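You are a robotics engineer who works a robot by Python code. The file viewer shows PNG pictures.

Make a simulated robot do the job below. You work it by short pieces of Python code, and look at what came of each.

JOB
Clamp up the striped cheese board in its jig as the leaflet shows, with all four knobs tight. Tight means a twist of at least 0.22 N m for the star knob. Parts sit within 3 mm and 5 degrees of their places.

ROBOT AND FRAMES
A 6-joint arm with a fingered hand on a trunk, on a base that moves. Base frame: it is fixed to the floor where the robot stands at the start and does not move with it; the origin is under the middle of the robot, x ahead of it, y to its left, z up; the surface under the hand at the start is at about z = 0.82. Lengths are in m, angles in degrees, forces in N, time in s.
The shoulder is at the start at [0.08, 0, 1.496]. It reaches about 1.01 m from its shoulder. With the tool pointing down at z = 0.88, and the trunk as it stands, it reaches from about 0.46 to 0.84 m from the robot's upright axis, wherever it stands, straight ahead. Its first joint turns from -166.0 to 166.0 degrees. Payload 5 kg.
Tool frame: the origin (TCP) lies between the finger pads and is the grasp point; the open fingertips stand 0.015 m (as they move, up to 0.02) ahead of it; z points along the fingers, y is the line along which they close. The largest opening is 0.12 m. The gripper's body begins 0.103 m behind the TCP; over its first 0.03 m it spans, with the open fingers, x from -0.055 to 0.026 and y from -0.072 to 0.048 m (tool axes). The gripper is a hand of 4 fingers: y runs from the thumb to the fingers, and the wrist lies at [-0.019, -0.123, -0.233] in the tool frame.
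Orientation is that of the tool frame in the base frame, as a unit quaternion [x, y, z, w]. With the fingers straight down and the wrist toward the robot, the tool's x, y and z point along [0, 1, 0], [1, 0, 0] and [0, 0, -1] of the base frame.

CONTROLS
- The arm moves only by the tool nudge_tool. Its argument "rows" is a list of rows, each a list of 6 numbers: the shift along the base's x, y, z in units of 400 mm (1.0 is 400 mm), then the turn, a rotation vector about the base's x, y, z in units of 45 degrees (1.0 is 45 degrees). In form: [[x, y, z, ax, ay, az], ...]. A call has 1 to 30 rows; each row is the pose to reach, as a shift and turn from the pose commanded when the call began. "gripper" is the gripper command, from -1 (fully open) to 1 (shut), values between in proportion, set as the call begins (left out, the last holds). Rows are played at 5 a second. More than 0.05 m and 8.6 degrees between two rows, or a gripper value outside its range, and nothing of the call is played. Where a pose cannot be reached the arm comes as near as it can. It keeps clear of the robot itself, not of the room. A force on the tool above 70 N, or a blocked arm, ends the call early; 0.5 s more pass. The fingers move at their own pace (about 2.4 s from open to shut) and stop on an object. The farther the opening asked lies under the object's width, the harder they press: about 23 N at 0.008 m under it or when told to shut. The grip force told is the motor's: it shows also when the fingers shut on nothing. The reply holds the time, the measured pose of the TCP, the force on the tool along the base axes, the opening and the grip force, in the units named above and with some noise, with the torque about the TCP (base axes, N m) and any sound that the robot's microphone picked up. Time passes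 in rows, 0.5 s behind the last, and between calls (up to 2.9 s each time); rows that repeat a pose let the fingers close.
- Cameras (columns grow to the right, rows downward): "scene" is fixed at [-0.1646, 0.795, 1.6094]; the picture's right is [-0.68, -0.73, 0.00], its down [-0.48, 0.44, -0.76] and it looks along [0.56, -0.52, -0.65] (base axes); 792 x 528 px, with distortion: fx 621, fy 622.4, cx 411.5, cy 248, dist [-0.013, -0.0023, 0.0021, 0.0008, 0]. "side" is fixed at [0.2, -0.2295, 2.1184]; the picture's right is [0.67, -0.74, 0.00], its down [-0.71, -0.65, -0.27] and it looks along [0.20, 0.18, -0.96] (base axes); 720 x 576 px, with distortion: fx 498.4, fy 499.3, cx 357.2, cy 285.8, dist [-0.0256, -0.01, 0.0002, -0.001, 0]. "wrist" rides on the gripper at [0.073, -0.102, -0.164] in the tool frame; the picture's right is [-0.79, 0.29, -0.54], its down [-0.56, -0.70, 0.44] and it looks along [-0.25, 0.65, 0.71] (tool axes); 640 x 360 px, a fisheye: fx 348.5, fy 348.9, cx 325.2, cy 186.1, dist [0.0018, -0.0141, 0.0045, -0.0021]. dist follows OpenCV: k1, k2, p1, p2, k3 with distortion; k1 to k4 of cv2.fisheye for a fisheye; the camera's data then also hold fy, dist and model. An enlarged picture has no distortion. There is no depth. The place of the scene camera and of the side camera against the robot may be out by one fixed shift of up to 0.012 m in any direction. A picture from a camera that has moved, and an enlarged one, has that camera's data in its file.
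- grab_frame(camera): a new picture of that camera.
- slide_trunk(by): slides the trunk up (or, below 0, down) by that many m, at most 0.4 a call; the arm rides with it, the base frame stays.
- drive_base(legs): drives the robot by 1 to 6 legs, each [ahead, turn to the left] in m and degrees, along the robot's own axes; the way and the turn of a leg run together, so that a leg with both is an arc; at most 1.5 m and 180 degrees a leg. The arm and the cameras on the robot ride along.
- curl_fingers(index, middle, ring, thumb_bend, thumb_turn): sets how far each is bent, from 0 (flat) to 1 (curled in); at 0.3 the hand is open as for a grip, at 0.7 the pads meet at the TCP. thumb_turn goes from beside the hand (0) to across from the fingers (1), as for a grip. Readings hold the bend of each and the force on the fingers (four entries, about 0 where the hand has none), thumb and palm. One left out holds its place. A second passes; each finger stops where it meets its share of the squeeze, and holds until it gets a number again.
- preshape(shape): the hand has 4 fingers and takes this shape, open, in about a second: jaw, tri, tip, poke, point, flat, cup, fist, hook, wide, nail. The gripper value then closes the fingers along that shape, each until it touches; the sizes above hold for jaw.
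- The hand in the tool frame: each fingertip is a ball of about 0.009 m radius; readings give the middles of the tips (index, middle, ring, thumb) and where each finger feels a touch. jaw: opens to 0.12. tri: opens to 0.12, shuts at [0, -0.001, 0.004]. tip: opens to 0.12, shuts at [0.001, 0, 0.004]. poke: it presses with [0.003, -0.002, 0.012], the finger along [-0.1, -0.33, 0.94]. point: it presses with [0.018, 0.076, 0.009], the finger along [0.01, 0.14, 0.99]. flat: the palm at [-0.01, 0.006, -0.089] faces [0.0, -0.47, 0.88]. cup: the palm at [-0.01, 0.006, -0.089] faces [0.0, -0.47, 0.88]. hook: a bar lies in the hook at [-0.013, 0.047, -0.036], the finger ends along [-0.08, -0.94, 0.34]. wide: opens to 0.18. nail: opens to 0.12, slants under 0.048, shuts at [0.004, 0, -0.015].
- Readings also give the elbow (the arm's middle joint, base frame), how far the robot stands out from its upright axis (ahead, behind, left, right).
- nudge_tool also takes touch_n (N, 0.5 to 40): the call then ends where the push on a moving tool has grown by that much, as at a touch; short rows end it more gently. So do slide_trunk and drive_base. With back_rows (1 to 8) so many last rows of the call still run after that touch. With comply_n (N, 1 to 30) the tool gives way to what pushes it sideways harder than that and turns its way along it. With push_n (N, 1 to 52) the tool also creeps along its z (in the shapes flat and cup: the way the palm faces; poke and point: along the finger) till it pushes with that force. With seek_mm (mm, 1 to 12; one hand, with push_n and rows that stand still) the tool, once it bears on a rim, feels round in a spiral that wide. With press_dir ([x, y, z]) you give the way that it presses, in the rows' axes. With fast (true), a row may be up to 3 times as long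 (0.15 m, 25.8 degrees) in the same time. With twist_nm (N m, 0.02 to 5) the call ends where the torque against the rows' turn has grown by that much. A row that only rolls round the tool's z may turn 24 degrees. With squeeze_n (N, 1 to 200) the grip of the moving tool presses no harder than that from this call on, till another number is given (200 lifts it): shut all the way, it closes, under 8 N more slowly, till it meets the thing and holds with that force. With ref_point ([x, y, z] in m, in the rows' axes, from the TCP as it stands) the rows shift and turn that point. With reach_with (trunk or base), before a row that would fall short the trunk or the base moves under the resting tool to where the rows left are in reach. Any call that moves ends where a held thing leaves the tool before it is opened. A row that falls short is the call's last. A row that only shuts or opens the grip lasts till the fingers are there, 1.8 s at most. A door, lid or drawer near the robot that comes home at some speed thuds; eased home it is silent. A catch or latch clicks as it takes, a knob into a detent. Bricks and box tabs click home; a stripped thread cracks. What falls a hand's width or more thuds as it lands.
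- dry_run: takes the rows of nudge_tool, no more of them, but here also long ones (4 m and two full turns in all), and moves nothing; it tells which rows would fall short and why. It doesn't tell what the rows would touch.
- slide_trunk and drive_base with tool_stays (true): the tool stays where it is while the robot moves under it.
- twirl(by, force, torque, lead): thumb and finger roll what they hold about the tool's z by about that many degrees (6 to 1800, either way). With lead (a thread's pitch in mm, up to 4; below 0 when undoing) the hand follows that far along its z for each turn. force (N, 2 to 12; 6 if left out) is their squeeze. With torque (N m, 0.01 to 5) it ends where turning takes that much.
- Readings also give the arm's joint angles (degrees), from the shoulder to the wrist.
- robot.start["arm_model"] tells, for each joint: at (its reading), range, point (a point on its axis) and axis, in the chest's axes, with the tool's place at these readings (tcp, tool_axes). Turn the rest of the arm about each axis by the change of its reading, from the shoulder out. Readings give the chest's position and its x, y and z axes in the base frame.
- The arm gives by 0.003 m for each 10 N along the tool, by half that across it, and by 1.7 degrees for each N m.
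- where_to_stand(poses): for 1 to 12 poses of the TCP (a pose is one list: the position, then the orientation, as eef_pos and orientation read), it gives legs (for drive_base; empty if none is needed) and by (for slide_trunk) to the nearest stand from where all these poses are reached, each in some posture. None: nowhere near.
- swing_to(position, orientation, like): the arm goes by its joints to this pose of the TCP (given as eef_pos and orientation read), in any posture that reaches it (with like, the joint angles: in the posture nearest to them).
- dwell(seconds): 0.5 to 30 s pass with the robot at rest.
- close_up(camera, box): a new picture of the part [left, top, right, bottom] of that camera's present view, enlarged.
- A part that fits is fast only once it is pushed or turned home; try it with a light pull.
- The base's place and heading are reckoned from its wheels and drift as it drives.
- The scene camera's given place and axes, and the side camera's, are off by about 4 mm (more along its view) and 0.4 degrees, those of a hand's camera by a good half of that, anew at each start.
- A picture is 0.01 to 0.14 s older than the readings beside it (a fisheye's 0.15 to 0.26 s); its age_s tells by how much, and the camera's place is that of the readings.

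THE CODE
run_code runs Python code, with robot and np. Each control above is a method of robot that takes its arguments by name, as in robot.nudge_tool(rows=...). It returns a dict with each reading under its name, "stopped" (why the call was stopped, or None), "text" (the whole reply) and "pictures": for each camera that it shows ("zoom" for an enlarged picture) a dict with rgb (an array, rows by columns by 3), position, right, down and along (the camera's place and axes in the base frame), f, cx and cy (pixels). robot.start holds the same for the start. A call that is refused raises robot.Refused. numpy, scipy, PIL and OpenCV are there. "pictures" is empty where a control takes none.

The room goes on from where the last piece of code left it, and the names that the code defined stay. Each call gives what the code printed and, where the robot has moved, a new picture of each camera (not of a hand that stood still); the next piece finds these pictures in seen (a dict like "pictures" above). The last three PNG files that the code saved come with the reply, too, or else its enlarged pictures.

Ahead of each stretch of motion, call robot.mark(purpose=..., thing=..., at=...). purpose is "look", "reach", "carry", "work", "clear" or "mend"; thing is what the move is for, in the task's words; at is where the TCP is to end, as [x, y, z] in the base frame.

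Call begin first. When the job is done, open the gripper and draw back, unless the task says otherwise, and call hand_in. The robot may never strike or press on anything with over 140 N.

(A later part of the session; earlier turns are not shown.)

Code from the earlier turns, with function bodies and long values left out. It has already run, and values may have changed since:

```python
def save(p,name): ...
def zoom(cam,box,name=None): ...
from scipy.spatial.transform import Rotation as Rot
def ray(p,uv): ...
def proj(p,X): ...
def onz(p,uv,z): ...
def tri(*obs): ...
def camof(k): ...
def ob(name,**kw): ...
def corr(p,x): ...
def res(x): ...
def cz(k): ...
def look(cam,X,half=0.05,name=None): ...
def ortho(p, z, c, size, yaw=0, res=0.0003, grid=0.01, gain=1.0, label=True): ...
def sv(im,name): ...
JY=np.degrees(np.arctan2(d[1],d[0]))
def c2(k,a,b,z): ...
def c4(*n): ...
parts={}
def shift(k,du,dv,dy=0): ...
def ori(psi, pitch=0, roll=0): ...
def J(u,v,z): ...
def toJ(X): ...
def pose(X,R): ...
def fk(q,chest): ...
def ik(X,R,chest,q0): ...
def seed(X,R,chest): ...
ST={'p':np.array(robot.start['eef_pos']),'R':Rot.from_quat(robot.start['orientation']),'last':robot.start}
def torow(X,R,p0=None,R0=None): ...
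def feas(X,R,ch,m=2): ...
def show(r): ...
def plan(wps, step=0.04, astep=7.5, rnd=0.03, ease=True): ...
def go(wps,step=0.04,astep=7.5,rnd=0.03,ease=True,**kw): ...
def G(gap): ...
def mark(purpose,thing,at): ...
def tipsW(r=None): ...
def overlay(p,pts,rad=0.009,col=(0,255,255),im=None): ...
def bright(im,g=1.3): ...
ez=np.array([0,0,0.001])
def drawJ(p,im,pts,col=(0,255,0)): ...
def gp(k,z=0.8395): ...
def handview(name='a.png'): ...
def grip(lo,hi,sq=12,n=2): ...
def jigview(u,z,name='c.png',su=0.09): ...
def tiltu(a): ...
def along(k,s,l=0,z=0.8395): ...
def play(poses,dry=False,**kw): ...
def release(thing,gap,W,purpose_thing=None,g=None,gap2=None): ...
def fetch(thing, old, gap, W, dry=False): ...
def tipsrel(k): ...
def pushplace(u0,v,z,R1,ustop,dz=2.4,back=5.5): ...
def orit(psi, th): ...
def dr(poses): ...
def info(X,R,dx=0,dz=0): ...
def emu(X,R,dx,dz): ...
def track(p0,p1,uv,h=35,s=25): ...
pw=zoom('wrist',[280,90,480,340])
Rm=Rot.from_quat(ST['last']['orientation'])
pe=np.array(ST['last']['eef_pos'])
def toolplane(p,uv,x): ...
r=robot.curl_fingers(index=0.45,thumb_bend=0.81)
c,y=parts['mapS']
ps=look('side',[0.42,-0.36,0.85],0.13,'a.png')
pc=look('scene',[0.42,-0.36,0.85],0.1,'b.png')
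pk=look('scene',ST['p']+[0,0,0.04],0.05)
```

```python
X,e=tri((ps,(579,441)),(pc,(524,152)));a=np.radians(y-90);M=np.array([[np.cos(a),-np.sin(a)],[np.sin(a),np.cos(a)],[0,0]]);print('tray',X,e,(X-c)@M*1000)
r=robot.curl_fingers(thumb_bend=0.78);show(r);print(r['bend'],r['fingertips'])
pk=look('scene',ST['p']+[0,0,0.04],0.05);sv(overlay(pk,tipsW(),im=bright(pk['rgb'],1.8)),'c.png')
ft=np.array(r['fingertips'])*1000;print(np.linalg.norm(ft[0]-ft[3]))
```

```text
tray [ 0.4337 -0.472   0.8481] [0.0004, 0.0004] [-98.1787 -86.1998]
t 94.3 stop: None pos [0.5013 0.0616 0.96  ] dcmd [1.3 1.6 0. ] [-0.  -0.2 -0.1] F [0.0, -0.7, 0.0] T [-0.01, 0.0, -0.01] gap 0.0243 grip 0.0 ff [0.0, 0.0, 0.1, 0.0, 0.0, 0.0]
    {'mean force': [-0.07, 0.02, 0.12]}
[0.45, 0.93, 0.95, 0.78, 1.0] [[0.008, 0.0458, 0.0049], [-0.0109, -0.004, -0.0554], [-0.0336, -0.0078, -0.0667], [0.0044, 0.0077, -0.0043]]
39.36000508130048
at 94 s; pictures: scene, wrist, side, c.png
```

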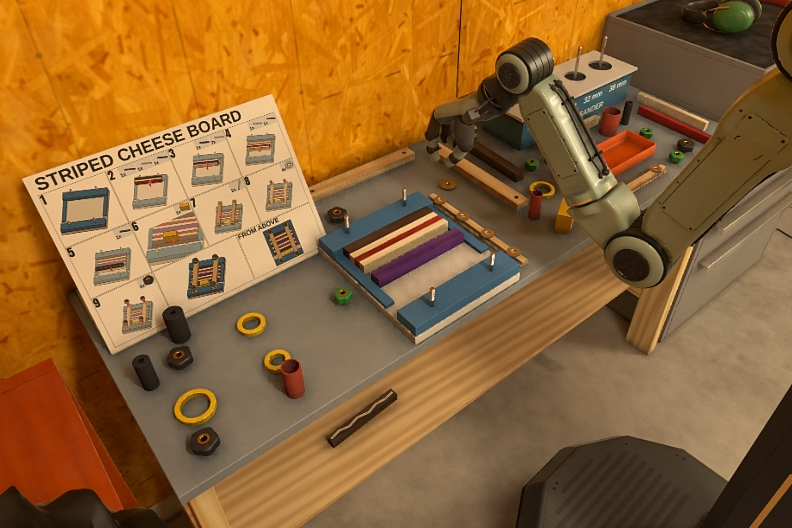

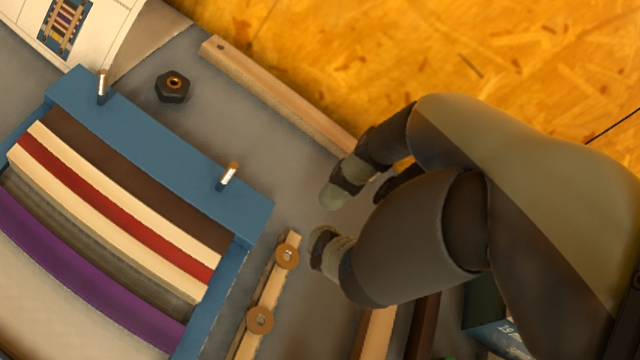

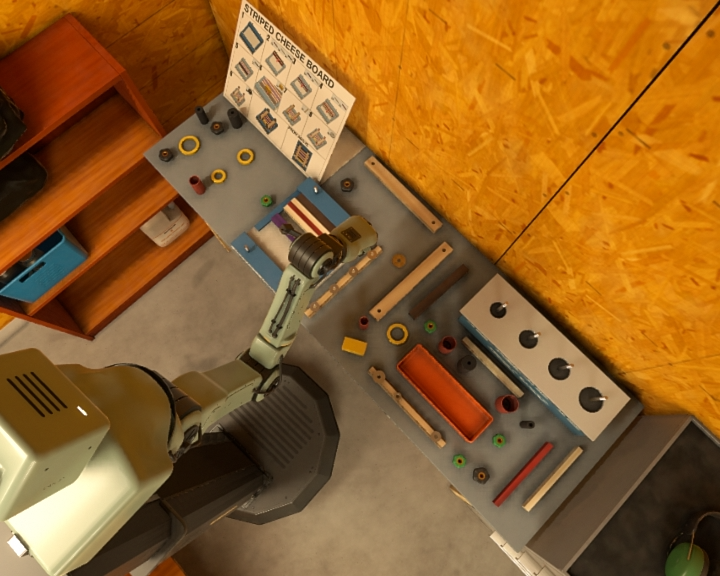

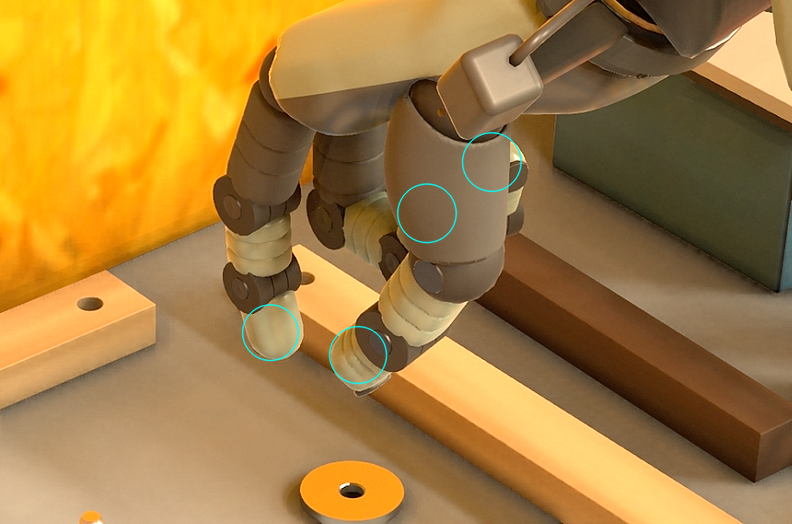

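```python
TI=np.array([0.008,0.0458,0.0049])
def slant(psi): return Rot.from_euler('z',psi,degrees=True)*Rot.from_euler('y',-18.8,degrees=True)*ori(-7.6)
RS=slant(y-90);fw=M[:,0];lf=M[:,1]
def tipat(f,l,z,R=RS): return np.array([c[0],c[1],0])+fw*f/1000+lf*l/1000+[0,0,z]-R.apply(TI)
W=[(tipat(-25,120,0.94),RS),(tipat(-8,1,0.93),RS),(tipat(6,1,0.898),RS),(tipat(11,1,0.873),RS),(tipat(16,1,0.857),RS)]
mark('reach','third light strip',tipat(17.3,1,0.837))
go(W,dry=True,rnd=0.015)
print([info(w[0],w[1],-0.08,-0.145)[3] for w in W])
P=plan(W[:2],rnd=0.03);p0,R0=ST['p'],ST['R']
P=P[:-1]+[(tipat(-8,4,0.93),RS),(tipat(-1,1,0.915),RS)]+W[2:]
r=play(P)
print(((tipsW()[[0,3]]-c)@M*1000),tipsW()[[0,3],2])
handview()
p=look('side',c,0.06);sv(overlay(p,tipsW()[[0,3]],im=bright(p['rgb'])),'b.png')
```

```text
15 every row is in reach

[array([ 0.0606, -0.0556,  0.9488]), array([ 0.0979, -0.1274,  0.9733]), array([ 0.0997, -0.1242,  0.9727]), array([ 0.099 , -0.1214,  0.9716]), array([ 0.1001, -0.121 ,  0.9718])]
t 98.3 stop: None pos [ 0.5102 -0.3894  0.8463] dcmd [ 1.9  2.4 -0.4] [-0.1 -0.3  0.1] F [0.7, 0.8, -0.3] T [0.0, -0.01, 0.04] gap 0.0244 grip 0.0 ff [0.0, 0.1, 0.0, 0.0, 0.1, 0.1]
    {"joints allow a turn about the tool's z of": [200.0, -140.0]}
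[[ 17.6984   3.6411]
 [-21.4531   5.0394]] [0.8568 0.853 ]
at 98 s; pictures: scene, wrist, side, a.png, b.png
```

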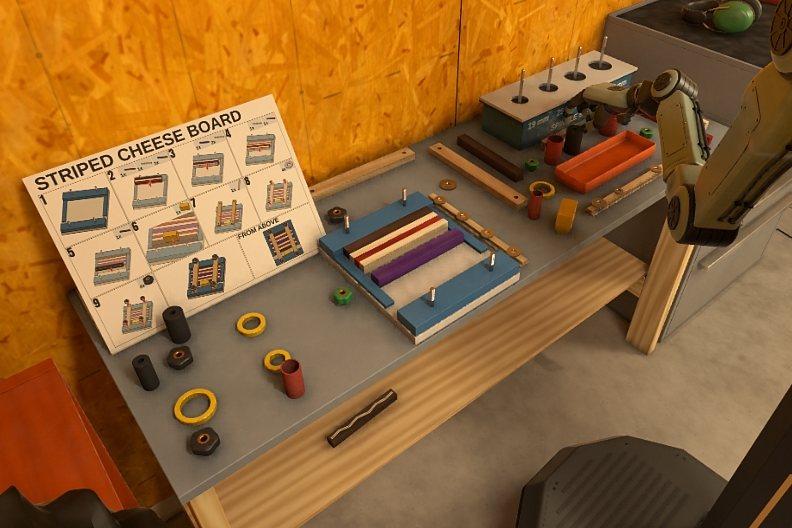

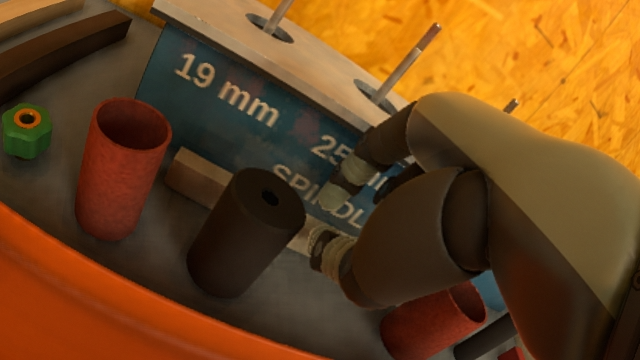

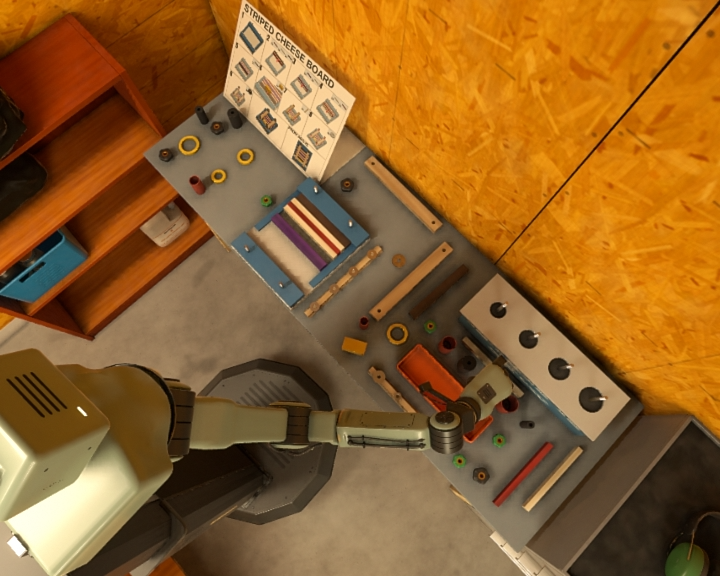

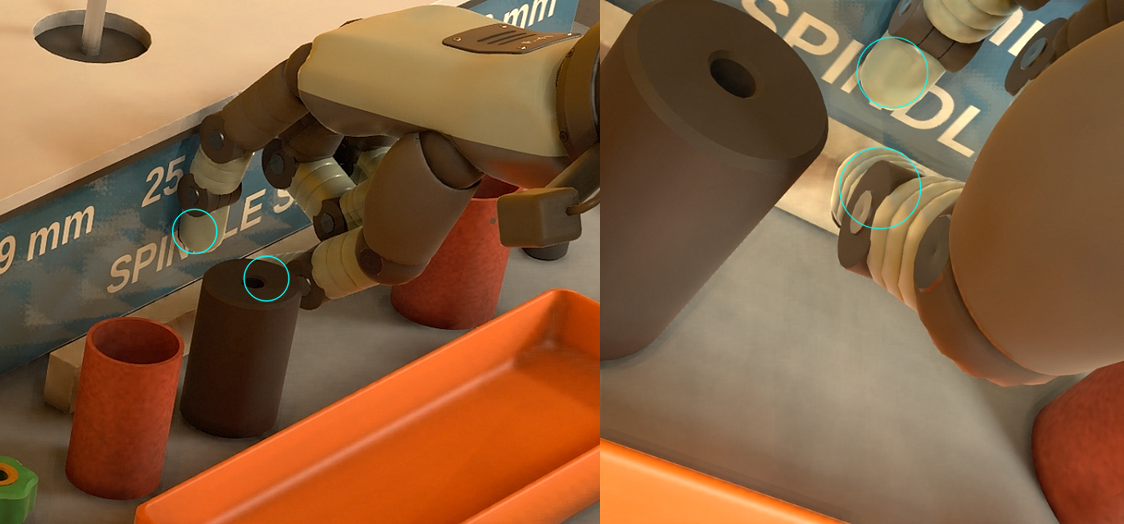

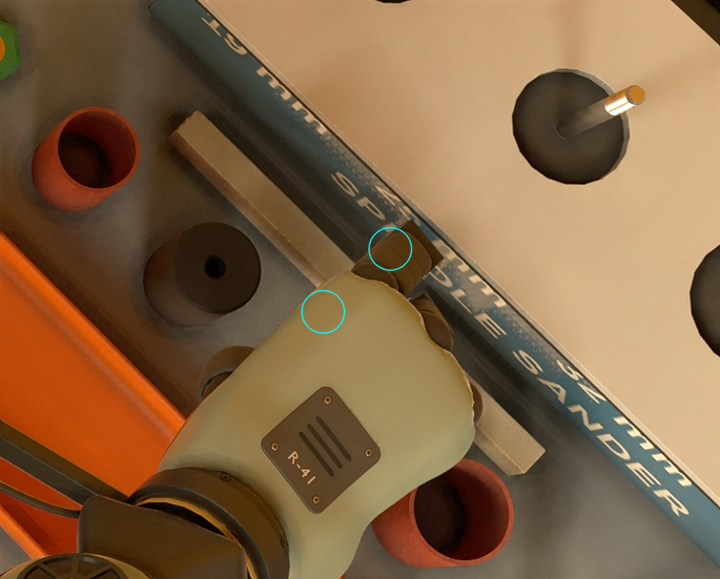

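```python
P=[(tipat(16.2,0,z),RS) for z in(0.853,0.849,0.846,0.843,0.840,0.8378)]
r=play(P,touch_n=3)
print(((tipsW()[[0,3]]-c)@M*1000),tipsW()[[0,3],2])
handview()
```

```text
t 100.0 stop: None pos [ 0.5091 -0.3923  0.8265] dcmd [ 0.7  0.5 -1. ] [-0.1 -0.2  0. ] F [0.1, 0.3, -0.3] T [-0.03, 0.02, -0.01] gap 0.0244 grip 0.0 ff [0.1, 0.0, 0.0, 0.0, 0.0, 0.0]
    {"joints allow a turn about the tool's z of": [200.0, -130.0]}
[[ 16.8149   0.6106]
 [-22.3359   2.0584]] [0.837  0.8332]
at 100 s; pictures: scene, wrist, side, a.png
```

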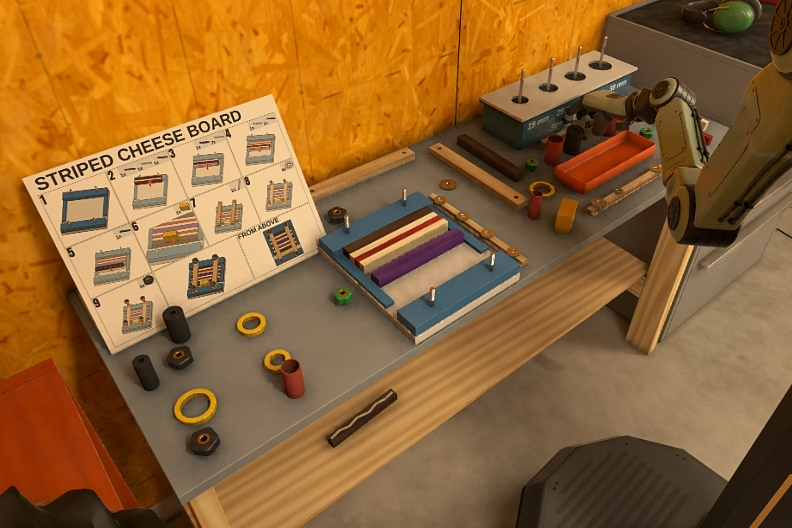

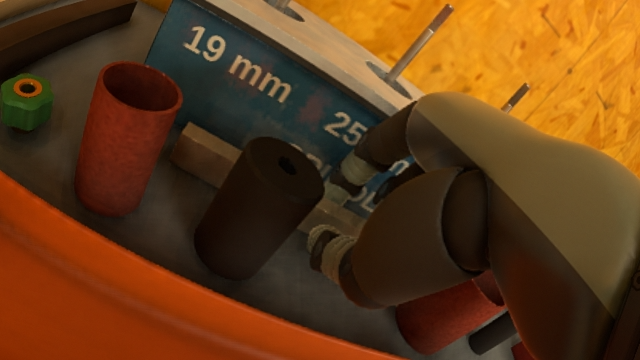

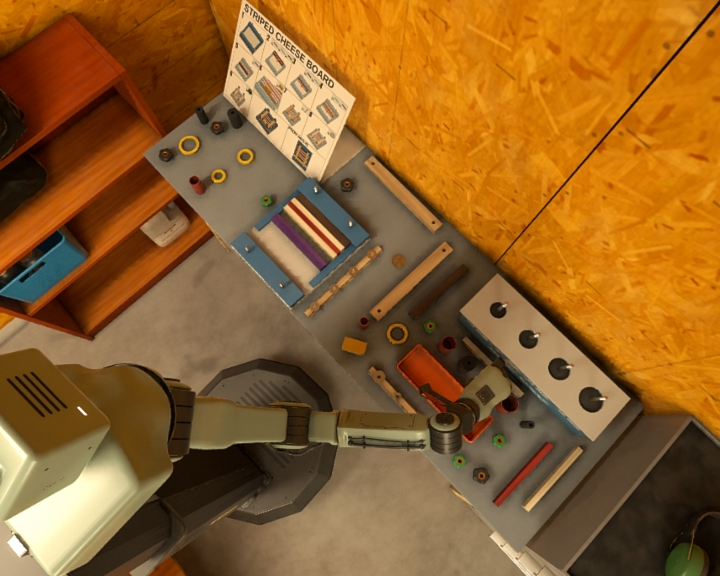

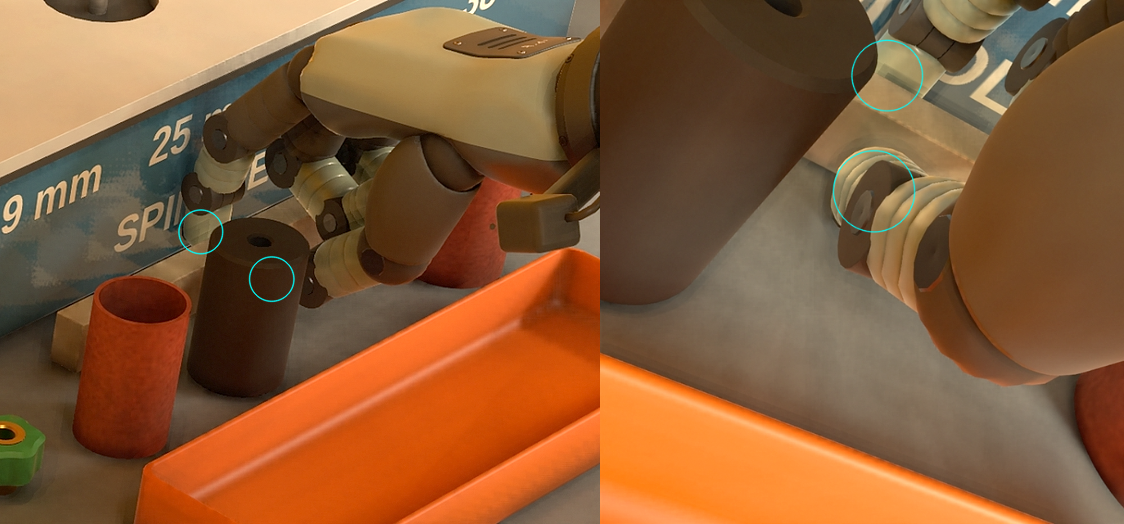

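```python
r=robot.curl_fingers(index=0.58);show(r);print(r['bend'],r['fingertips'])
print(((tipsW()[[0,3]]-c)@M*1000),tipsW()[[0,3],2])
handview()
p=look('side',c,0.12);sv(ortho(p,0.8405,c,(0.12,0.26),y-90,res=0.00025,gain=1.5),'b.png')
```

```text
t 101.3 stop: None pos [ 0.511  -0.3914  0.8267] dcmd [ 2.6  1.4 -0.8] [-0.1 -0.2  0. ] F [0.6, 0.7, 1.2] T [0.02, -0.01, -0.01] gap 0.0146 grip 2.4 ff [2.4, 0.0, 0.0, 0.1, 1.9, 0.0]
    {'mean force': [0.22, -0.19, 0.26], 'touch': [[0.0056, 0.0279, 0.0031], None, None, [0.0049, 0.0146, -0.001]]}
[0.52, 0.93, 0.95, 0.76, 1.0] [[0.0082, 0.0357, 0.0045], [-0.0109, -0.004, -0.0554], [-0.0336, -0.0078, -0.0667], [0.0029, 0.0072, -0.0041]]
[[  9.0759   3.1701]
 [-21.0956   1.6711]] [0.8343 0.833 ]
at 101 s; pictures: scene, wrist, side, a.png, b.png
```

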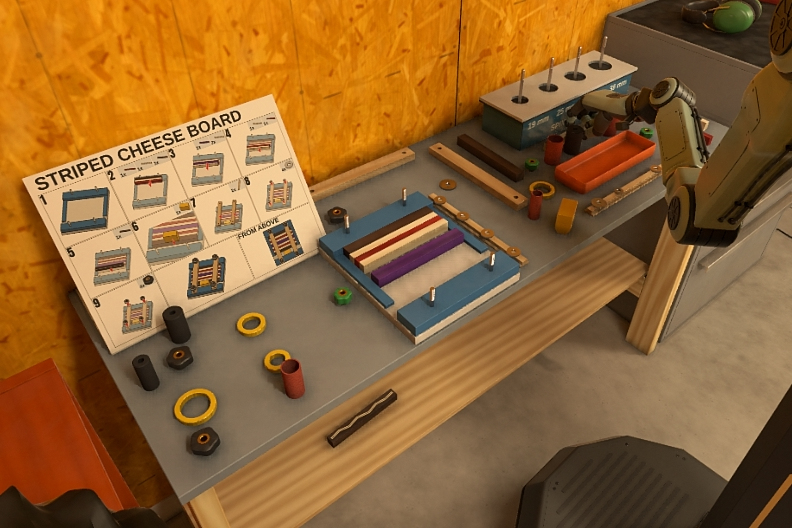

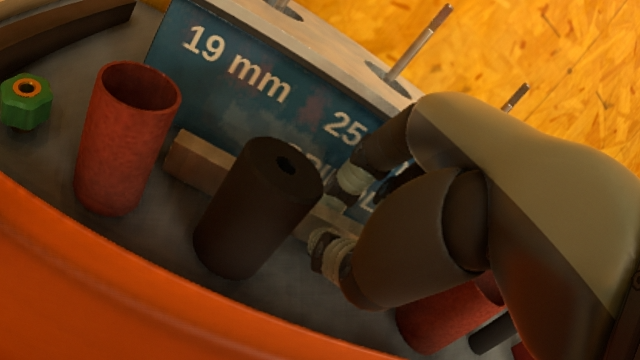

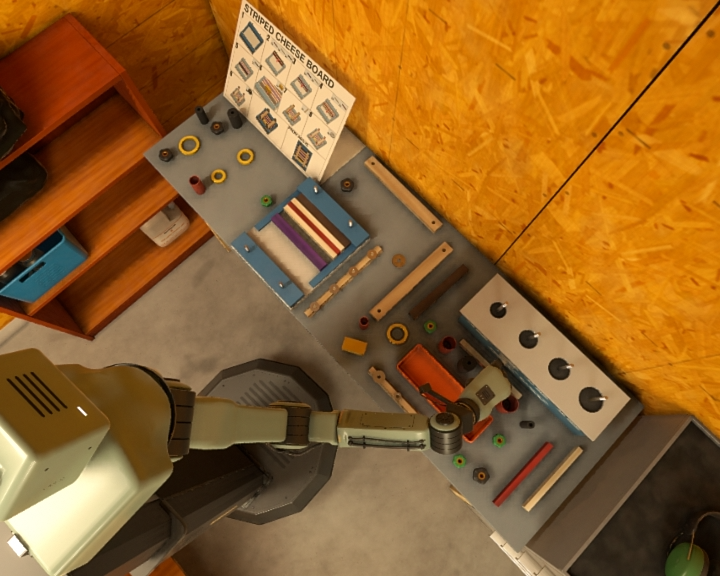

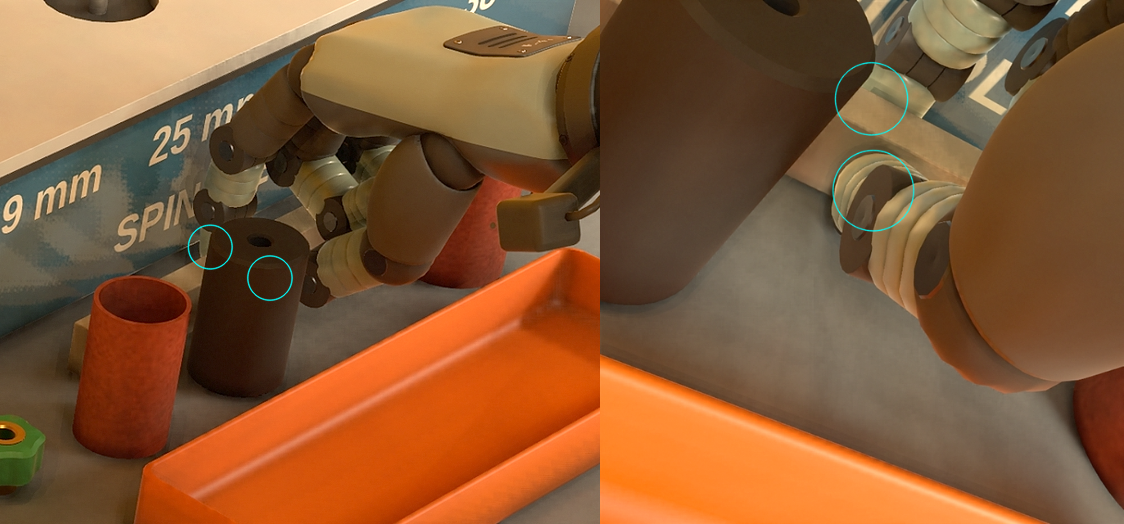

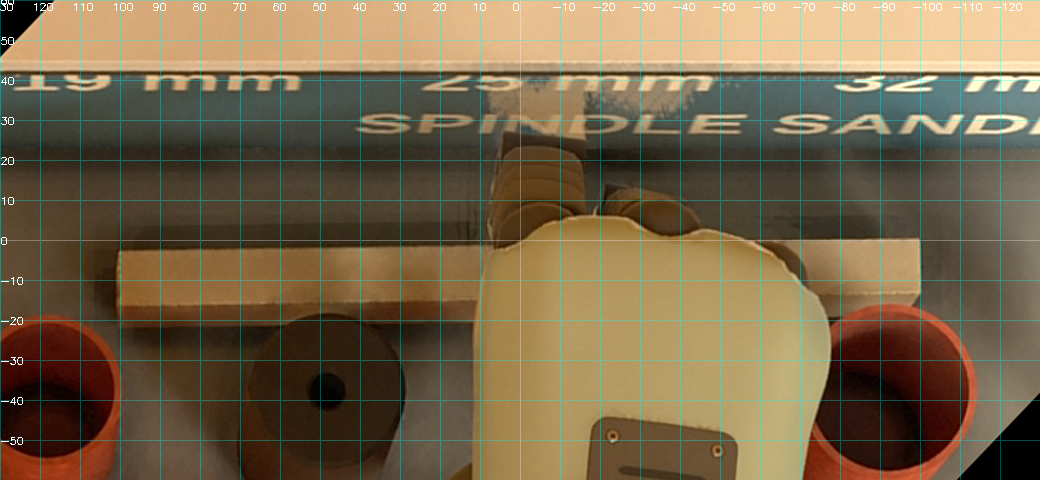

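```python
mark('carry','third light strip',J(-45,0,0.848))
p1=ST['p'].copy()
r=play([(p1+ez*k,RS) for k in(2,6,14,25,38,52,66,78,86)])
print(r['bend'],r['fingertips'])
cc=c+ez*86
ims=[ortho(look(cam,cc,0.12),0.9265,c,(0.07,0.25),y-90,res=0.00022,gain=1.5) for cam in('side','scene')]
sv(np.vstack(ims),'b.png');handview()
```

```text
t 103.4 stop: None pos [ 0.51   -0.3929  0.912 ] dcmd [ 1.6 -0.1 -1.5] [-0.1 -0.3 -0.1] F [-0.8, 0.6, 0.1] T [0.02, 0.01, 0.01] gap 0.0144 grip 2.4 ff [2.7, 0.0, 0.0, 0.0, 2.8, 0.1]
    {'touch': [[0.0059, 0.0291, 0.003], None, None, [0.0029, 0.015, 0.0004]], "joints allow a turn about the tool's z of": [130.0, -110.0]}
[0.52, 0.93, 0.95, 0.77, 1.0] [[0.0076, 0.0355, 0.0055], [-0.0109, -0.004, -0.0554], [-0.0336, -0.0078, -0.0667], [0.0002, 0.0077, -0.0029]]
at 103 s; pictures: scene, wrist, side, b.png, a.png
```

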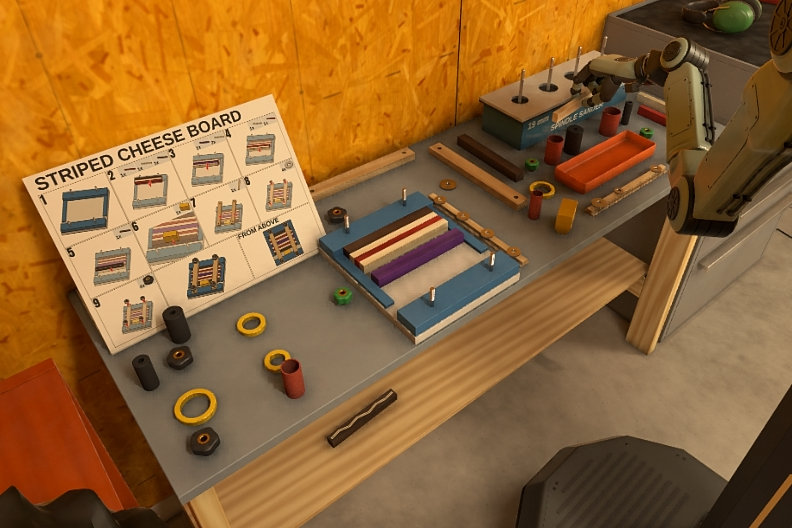

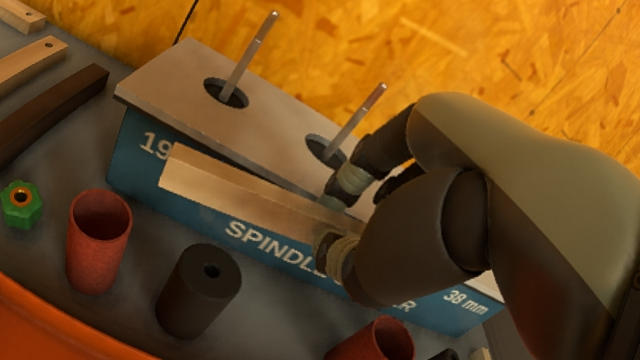

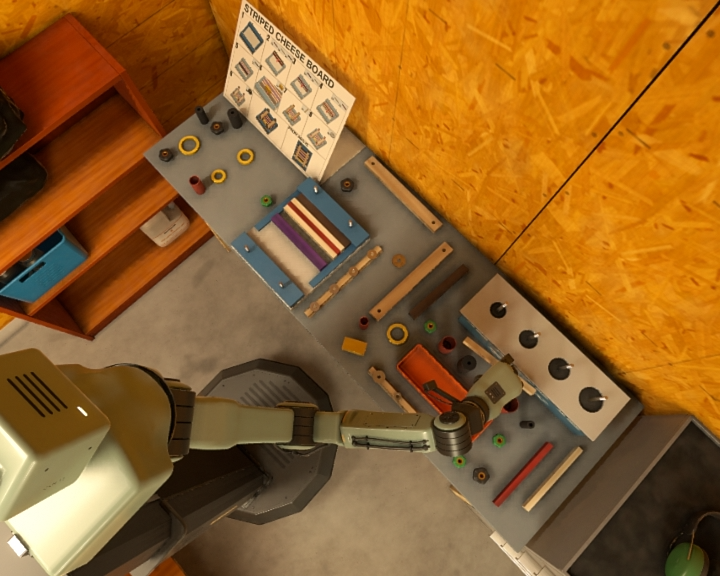

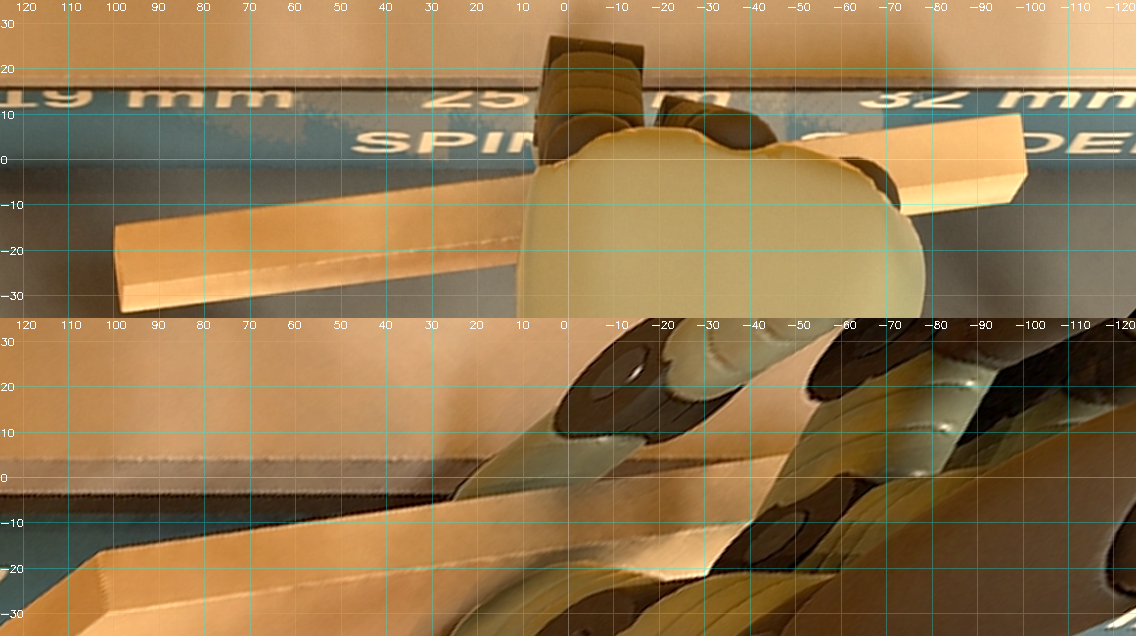

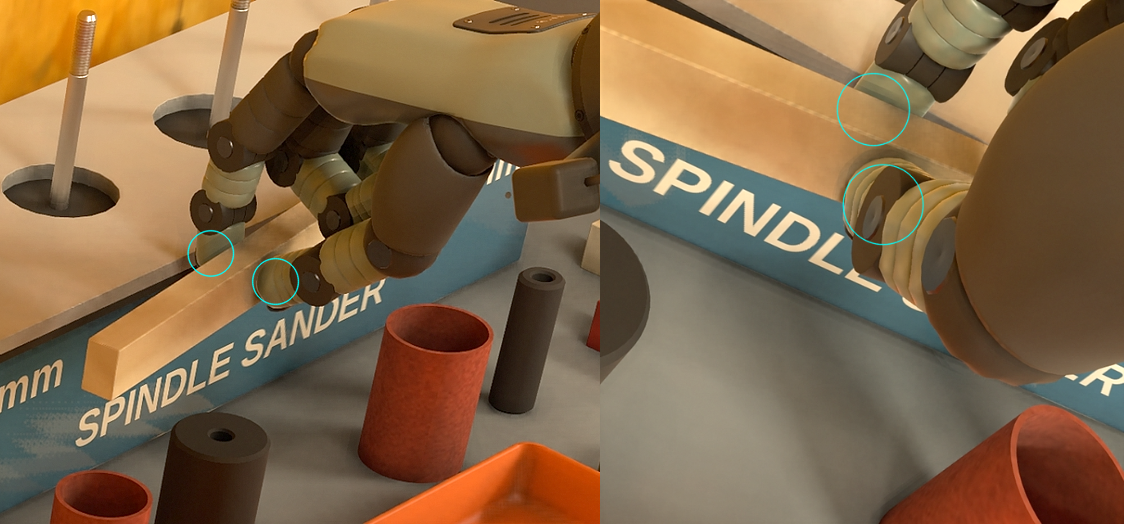

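```python
pr=np.array(ST['last']['eef_pos'])
sc=np.array([c[0],c[1],0.9255])+fw*-0.0092
off=RS.inv().apply(sc-pr);print(off)
R6=Rot.from_euler('z',JY-(y-90)-7,degrees=True)*RS
def at6(u,v,z,R=None): return J(u,v,z)-(R or R6).apply(off)
p1=ST['p'].copy()
W=[(p1+np.array([-0.02,0.06,0.014]),R6),(at6(-20,-120,0.94),R6),(at6(-46,0.3,0.935),R6),(at6(-46,0.3,0.874),R6)]
go(W,dry=True)
r=go(W,step=0.035);print(r['fingertips'],r['elbow'])
jigview(-46,0.874,su=0.06);handview()
p=look('side',c+[-0.04,0,0.04],0.16);sv(ortho(p,0.879,c,(0.2,0.34),y-90,res=0.00035,gain=1.5),'b.png')
```

```text
[ 0.0047  0.0215 -0.0068]
18 every row is in reach

t 108.0 stop: None pos [0.3914 0.2086 0.8591] dcmd [ 2.8  1.1 -1.4] [-0.2 -0.3 -0.1] F [0.1, 1.1, -0.1] T [-0.02, 0.02, -0.01] gap 0.0144 grip 2.6 ff [2.5, 0.1, 0.1, 0.1, 2.5, 0.0]
    {'touch': [[0.0061, 0.0285, 0.0029], None, None, [0.0031, 0.015, -0.0002]], "joints allow a turn about the tool's z of": [40.0, -140.0]}
[[0.0076, 0.0355, 0.0055], [-0.0109, -0.004, -0.0554], [-0.0336, -0.0078, -0.0667], [0.0002, 0.0077, -0.0029]] [-0.008, -0.01, 0.9398]
at 108 s; pictures: scene, wrist, side, c.png, a.png, b.png
```

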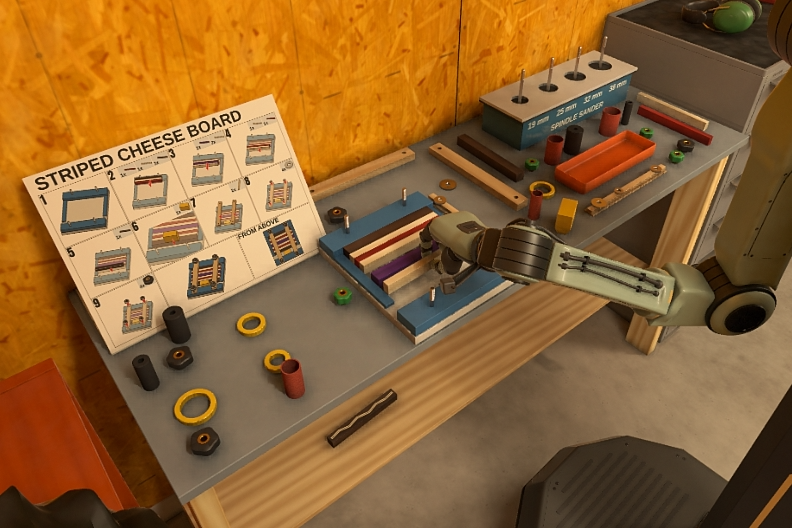

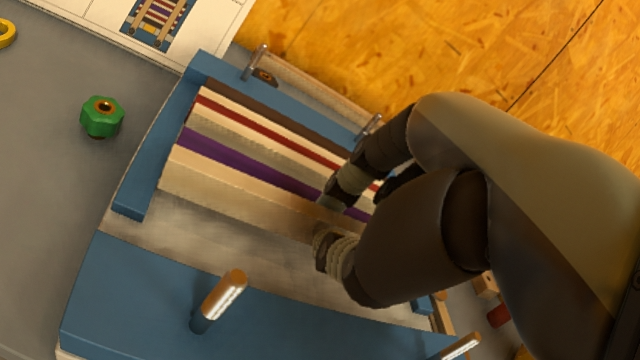

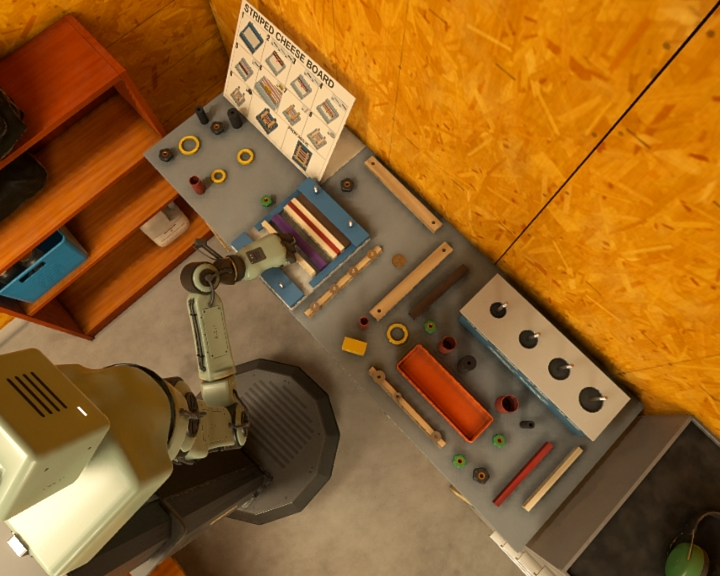

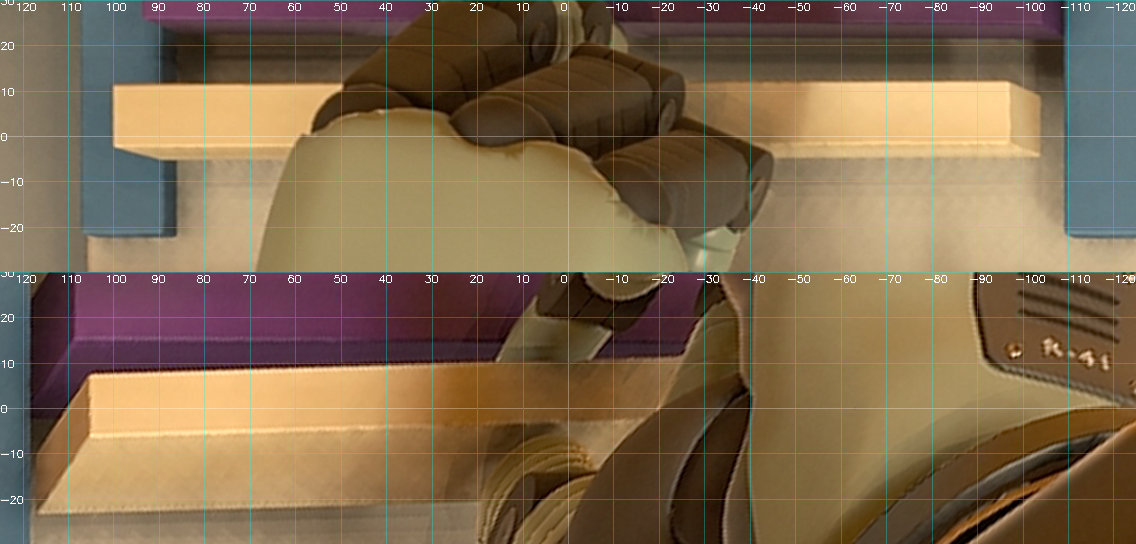

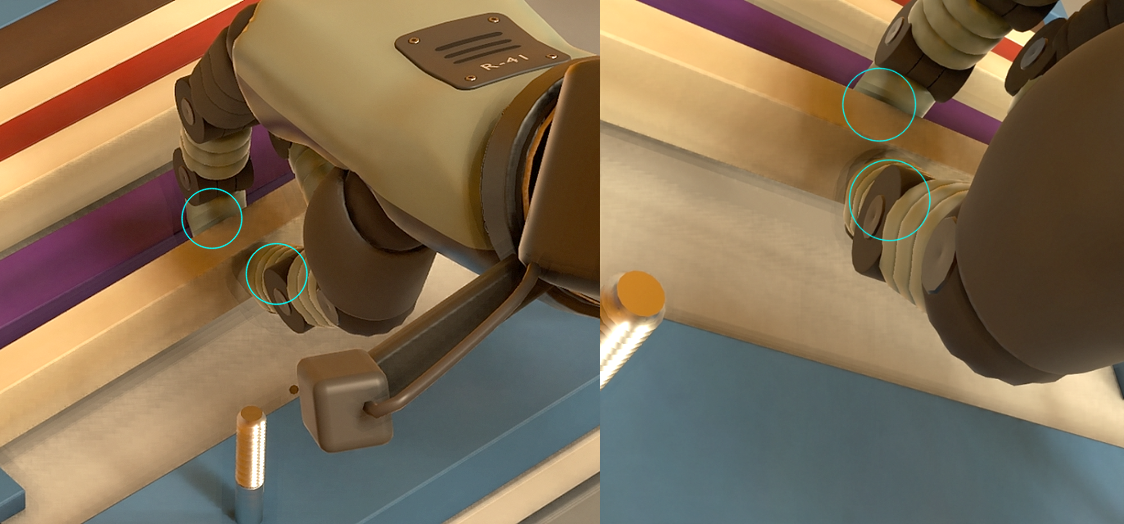

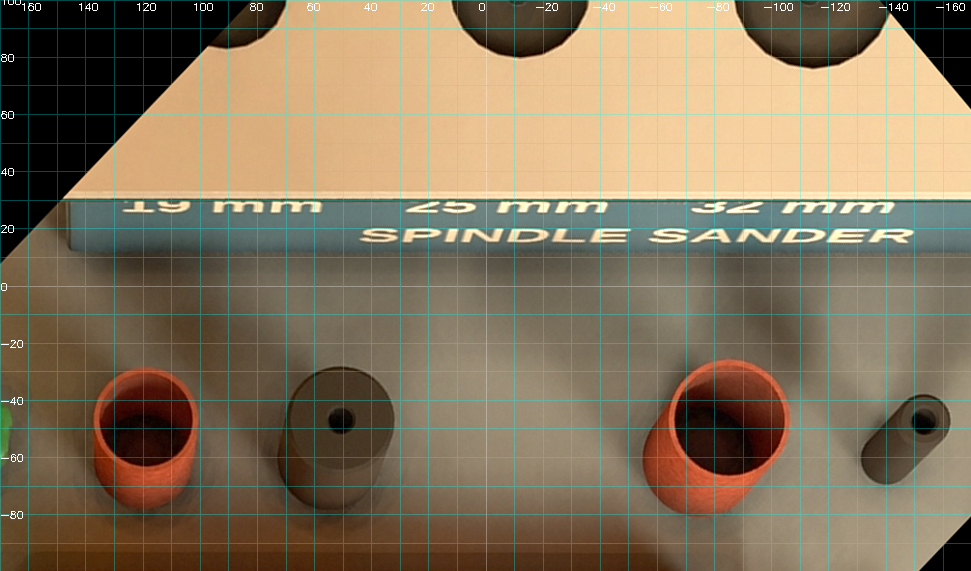

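```python
R6b=tiltu(2.4)*R6
r=play([(at6(-47.5,-0.6,0.874,tiltu(1.2)*R6),tiltu(1.2)*R6),(at6(-48.5,-1.2,0.8725,R6b),R6b),(at6(-48.5,-1.2,0.8705,R6b),R6b)])
jigview(-44,0.870,su=0.06)
```

```text
t 108.9 stop: None pos [0.3876 0.208  0.8559] dcmd [ 1.6  1.3 -1.1] [-0.3 -0.3  0.1] F [1.2, -0.5, 0.4] T [0.0, -0.01, 0.04] gap 0.0144 grip 2.9 ff [2.7, 0.0, 0.1, 0.0, 2.7, 0.0]
    {'touch': [[0.0059, 0.0285, 0.0037], None, None, [0.0034, 0.0157, 0.0008]], "joints allow a turn about the tool's z of": [40.0, -140.0]}
at 109 s; pictures: scene, wrist, side, c.png
```

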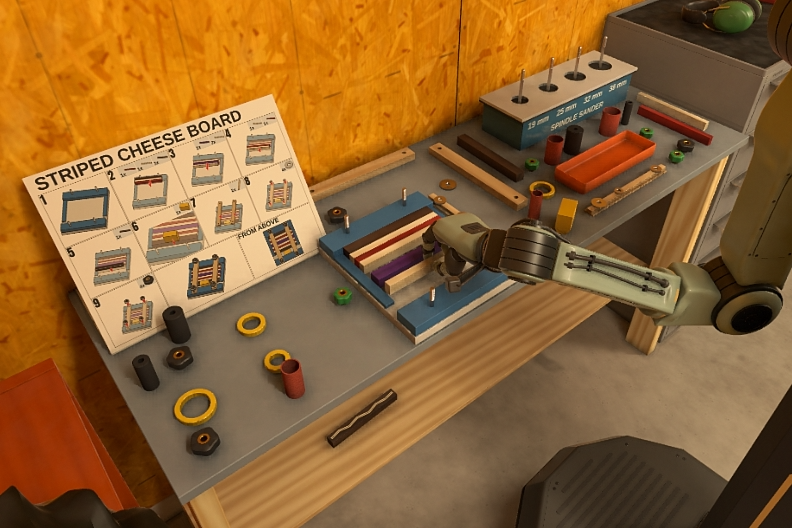

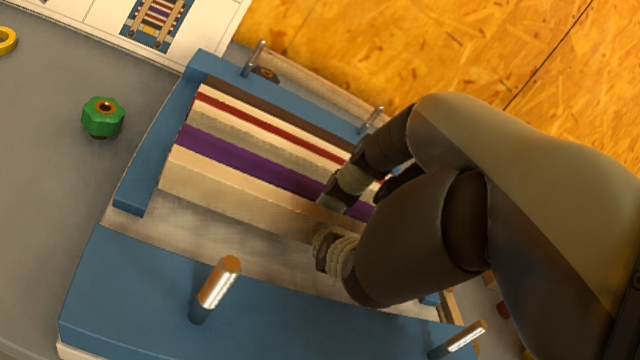

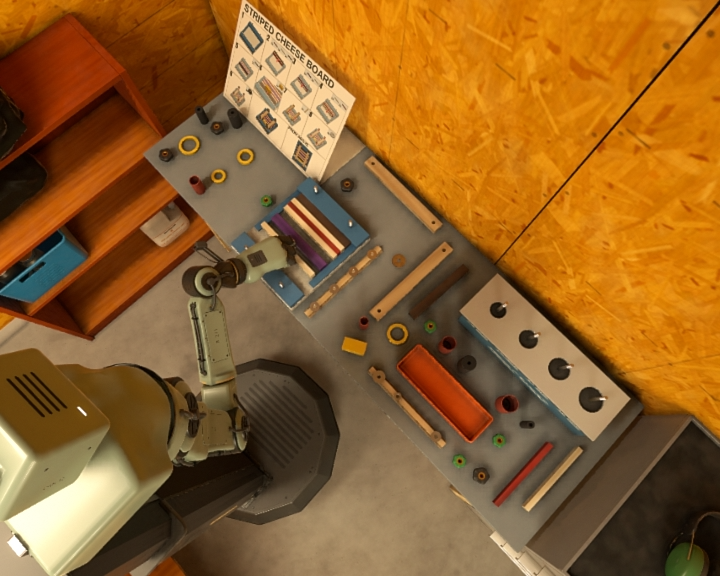

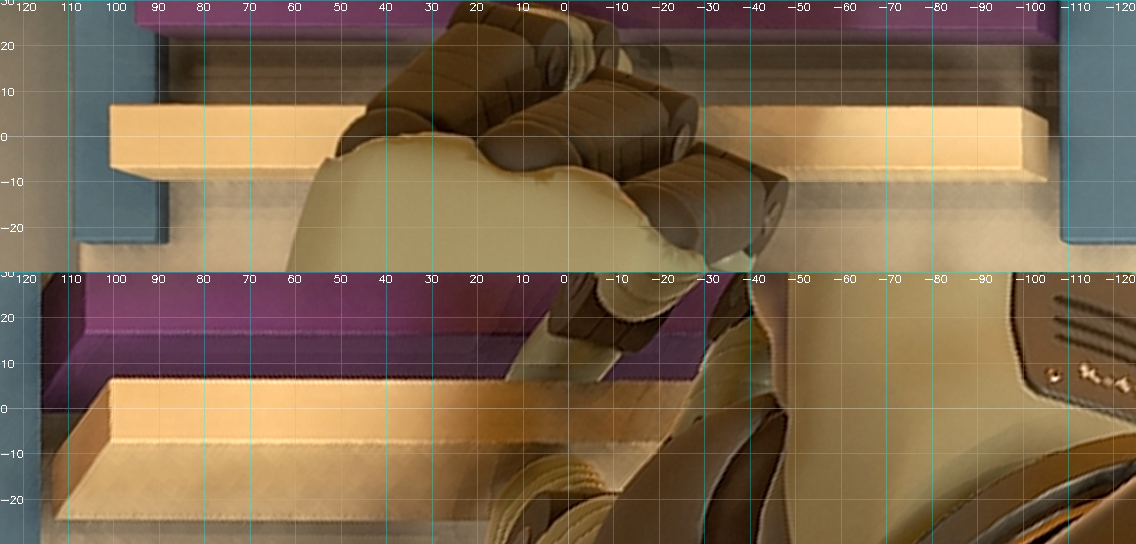

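```python
v=-1.4
seq=[(-48,0.868),(-46.5,0.8655),(-43,0.864),(-39,0.8625),(-34,0.862),(-30,0.862),(-27,0.862),(-25,0.862),(-23.5,0.862),(-22,0.862),(-20.5,0.862),(-19,0.862),(-17.5,0.862),(-20,0.8615),(-21.5,0.8597)]
r=play([(at6(u,v,z,R6b),R6b) for u,z in seq],touch_n=2.5,back_rows=2)
print(r['fingertips']);jigview(-5,0.859,su=0.09)
```

```text
t 112.4 stop: None pos [0.4076 0.2057 0.8467] dcmd [-5.3  1.1  0.5] [-0.3 -0.3  0.1] F [0.7, -0.6, 0.3] T [-0.02, -0.01, -0.07] gap 0.0145 grip 3.2 ff [3.2, 0.0, 0.0, 0.1, 3.1, 0.1]
    {'touch': [[0.0071, 0.0282, 0.0034], None, None, [0.0047, 0.0153, 0.0001]], "joints allow a turn about the tool's z of": [50.0, -140.0], 'a touch in row 11; it went on from row 14': ''}
[[0.0076, 0.0355, 0.0055], [-0.0109, -0.004, -0.0554], [-0.0336, -0.0078, -0.0667], [0.0036, 0.0072, -0.0017]]
at 112 s; pictures: scene, wrist, side, c.png
```

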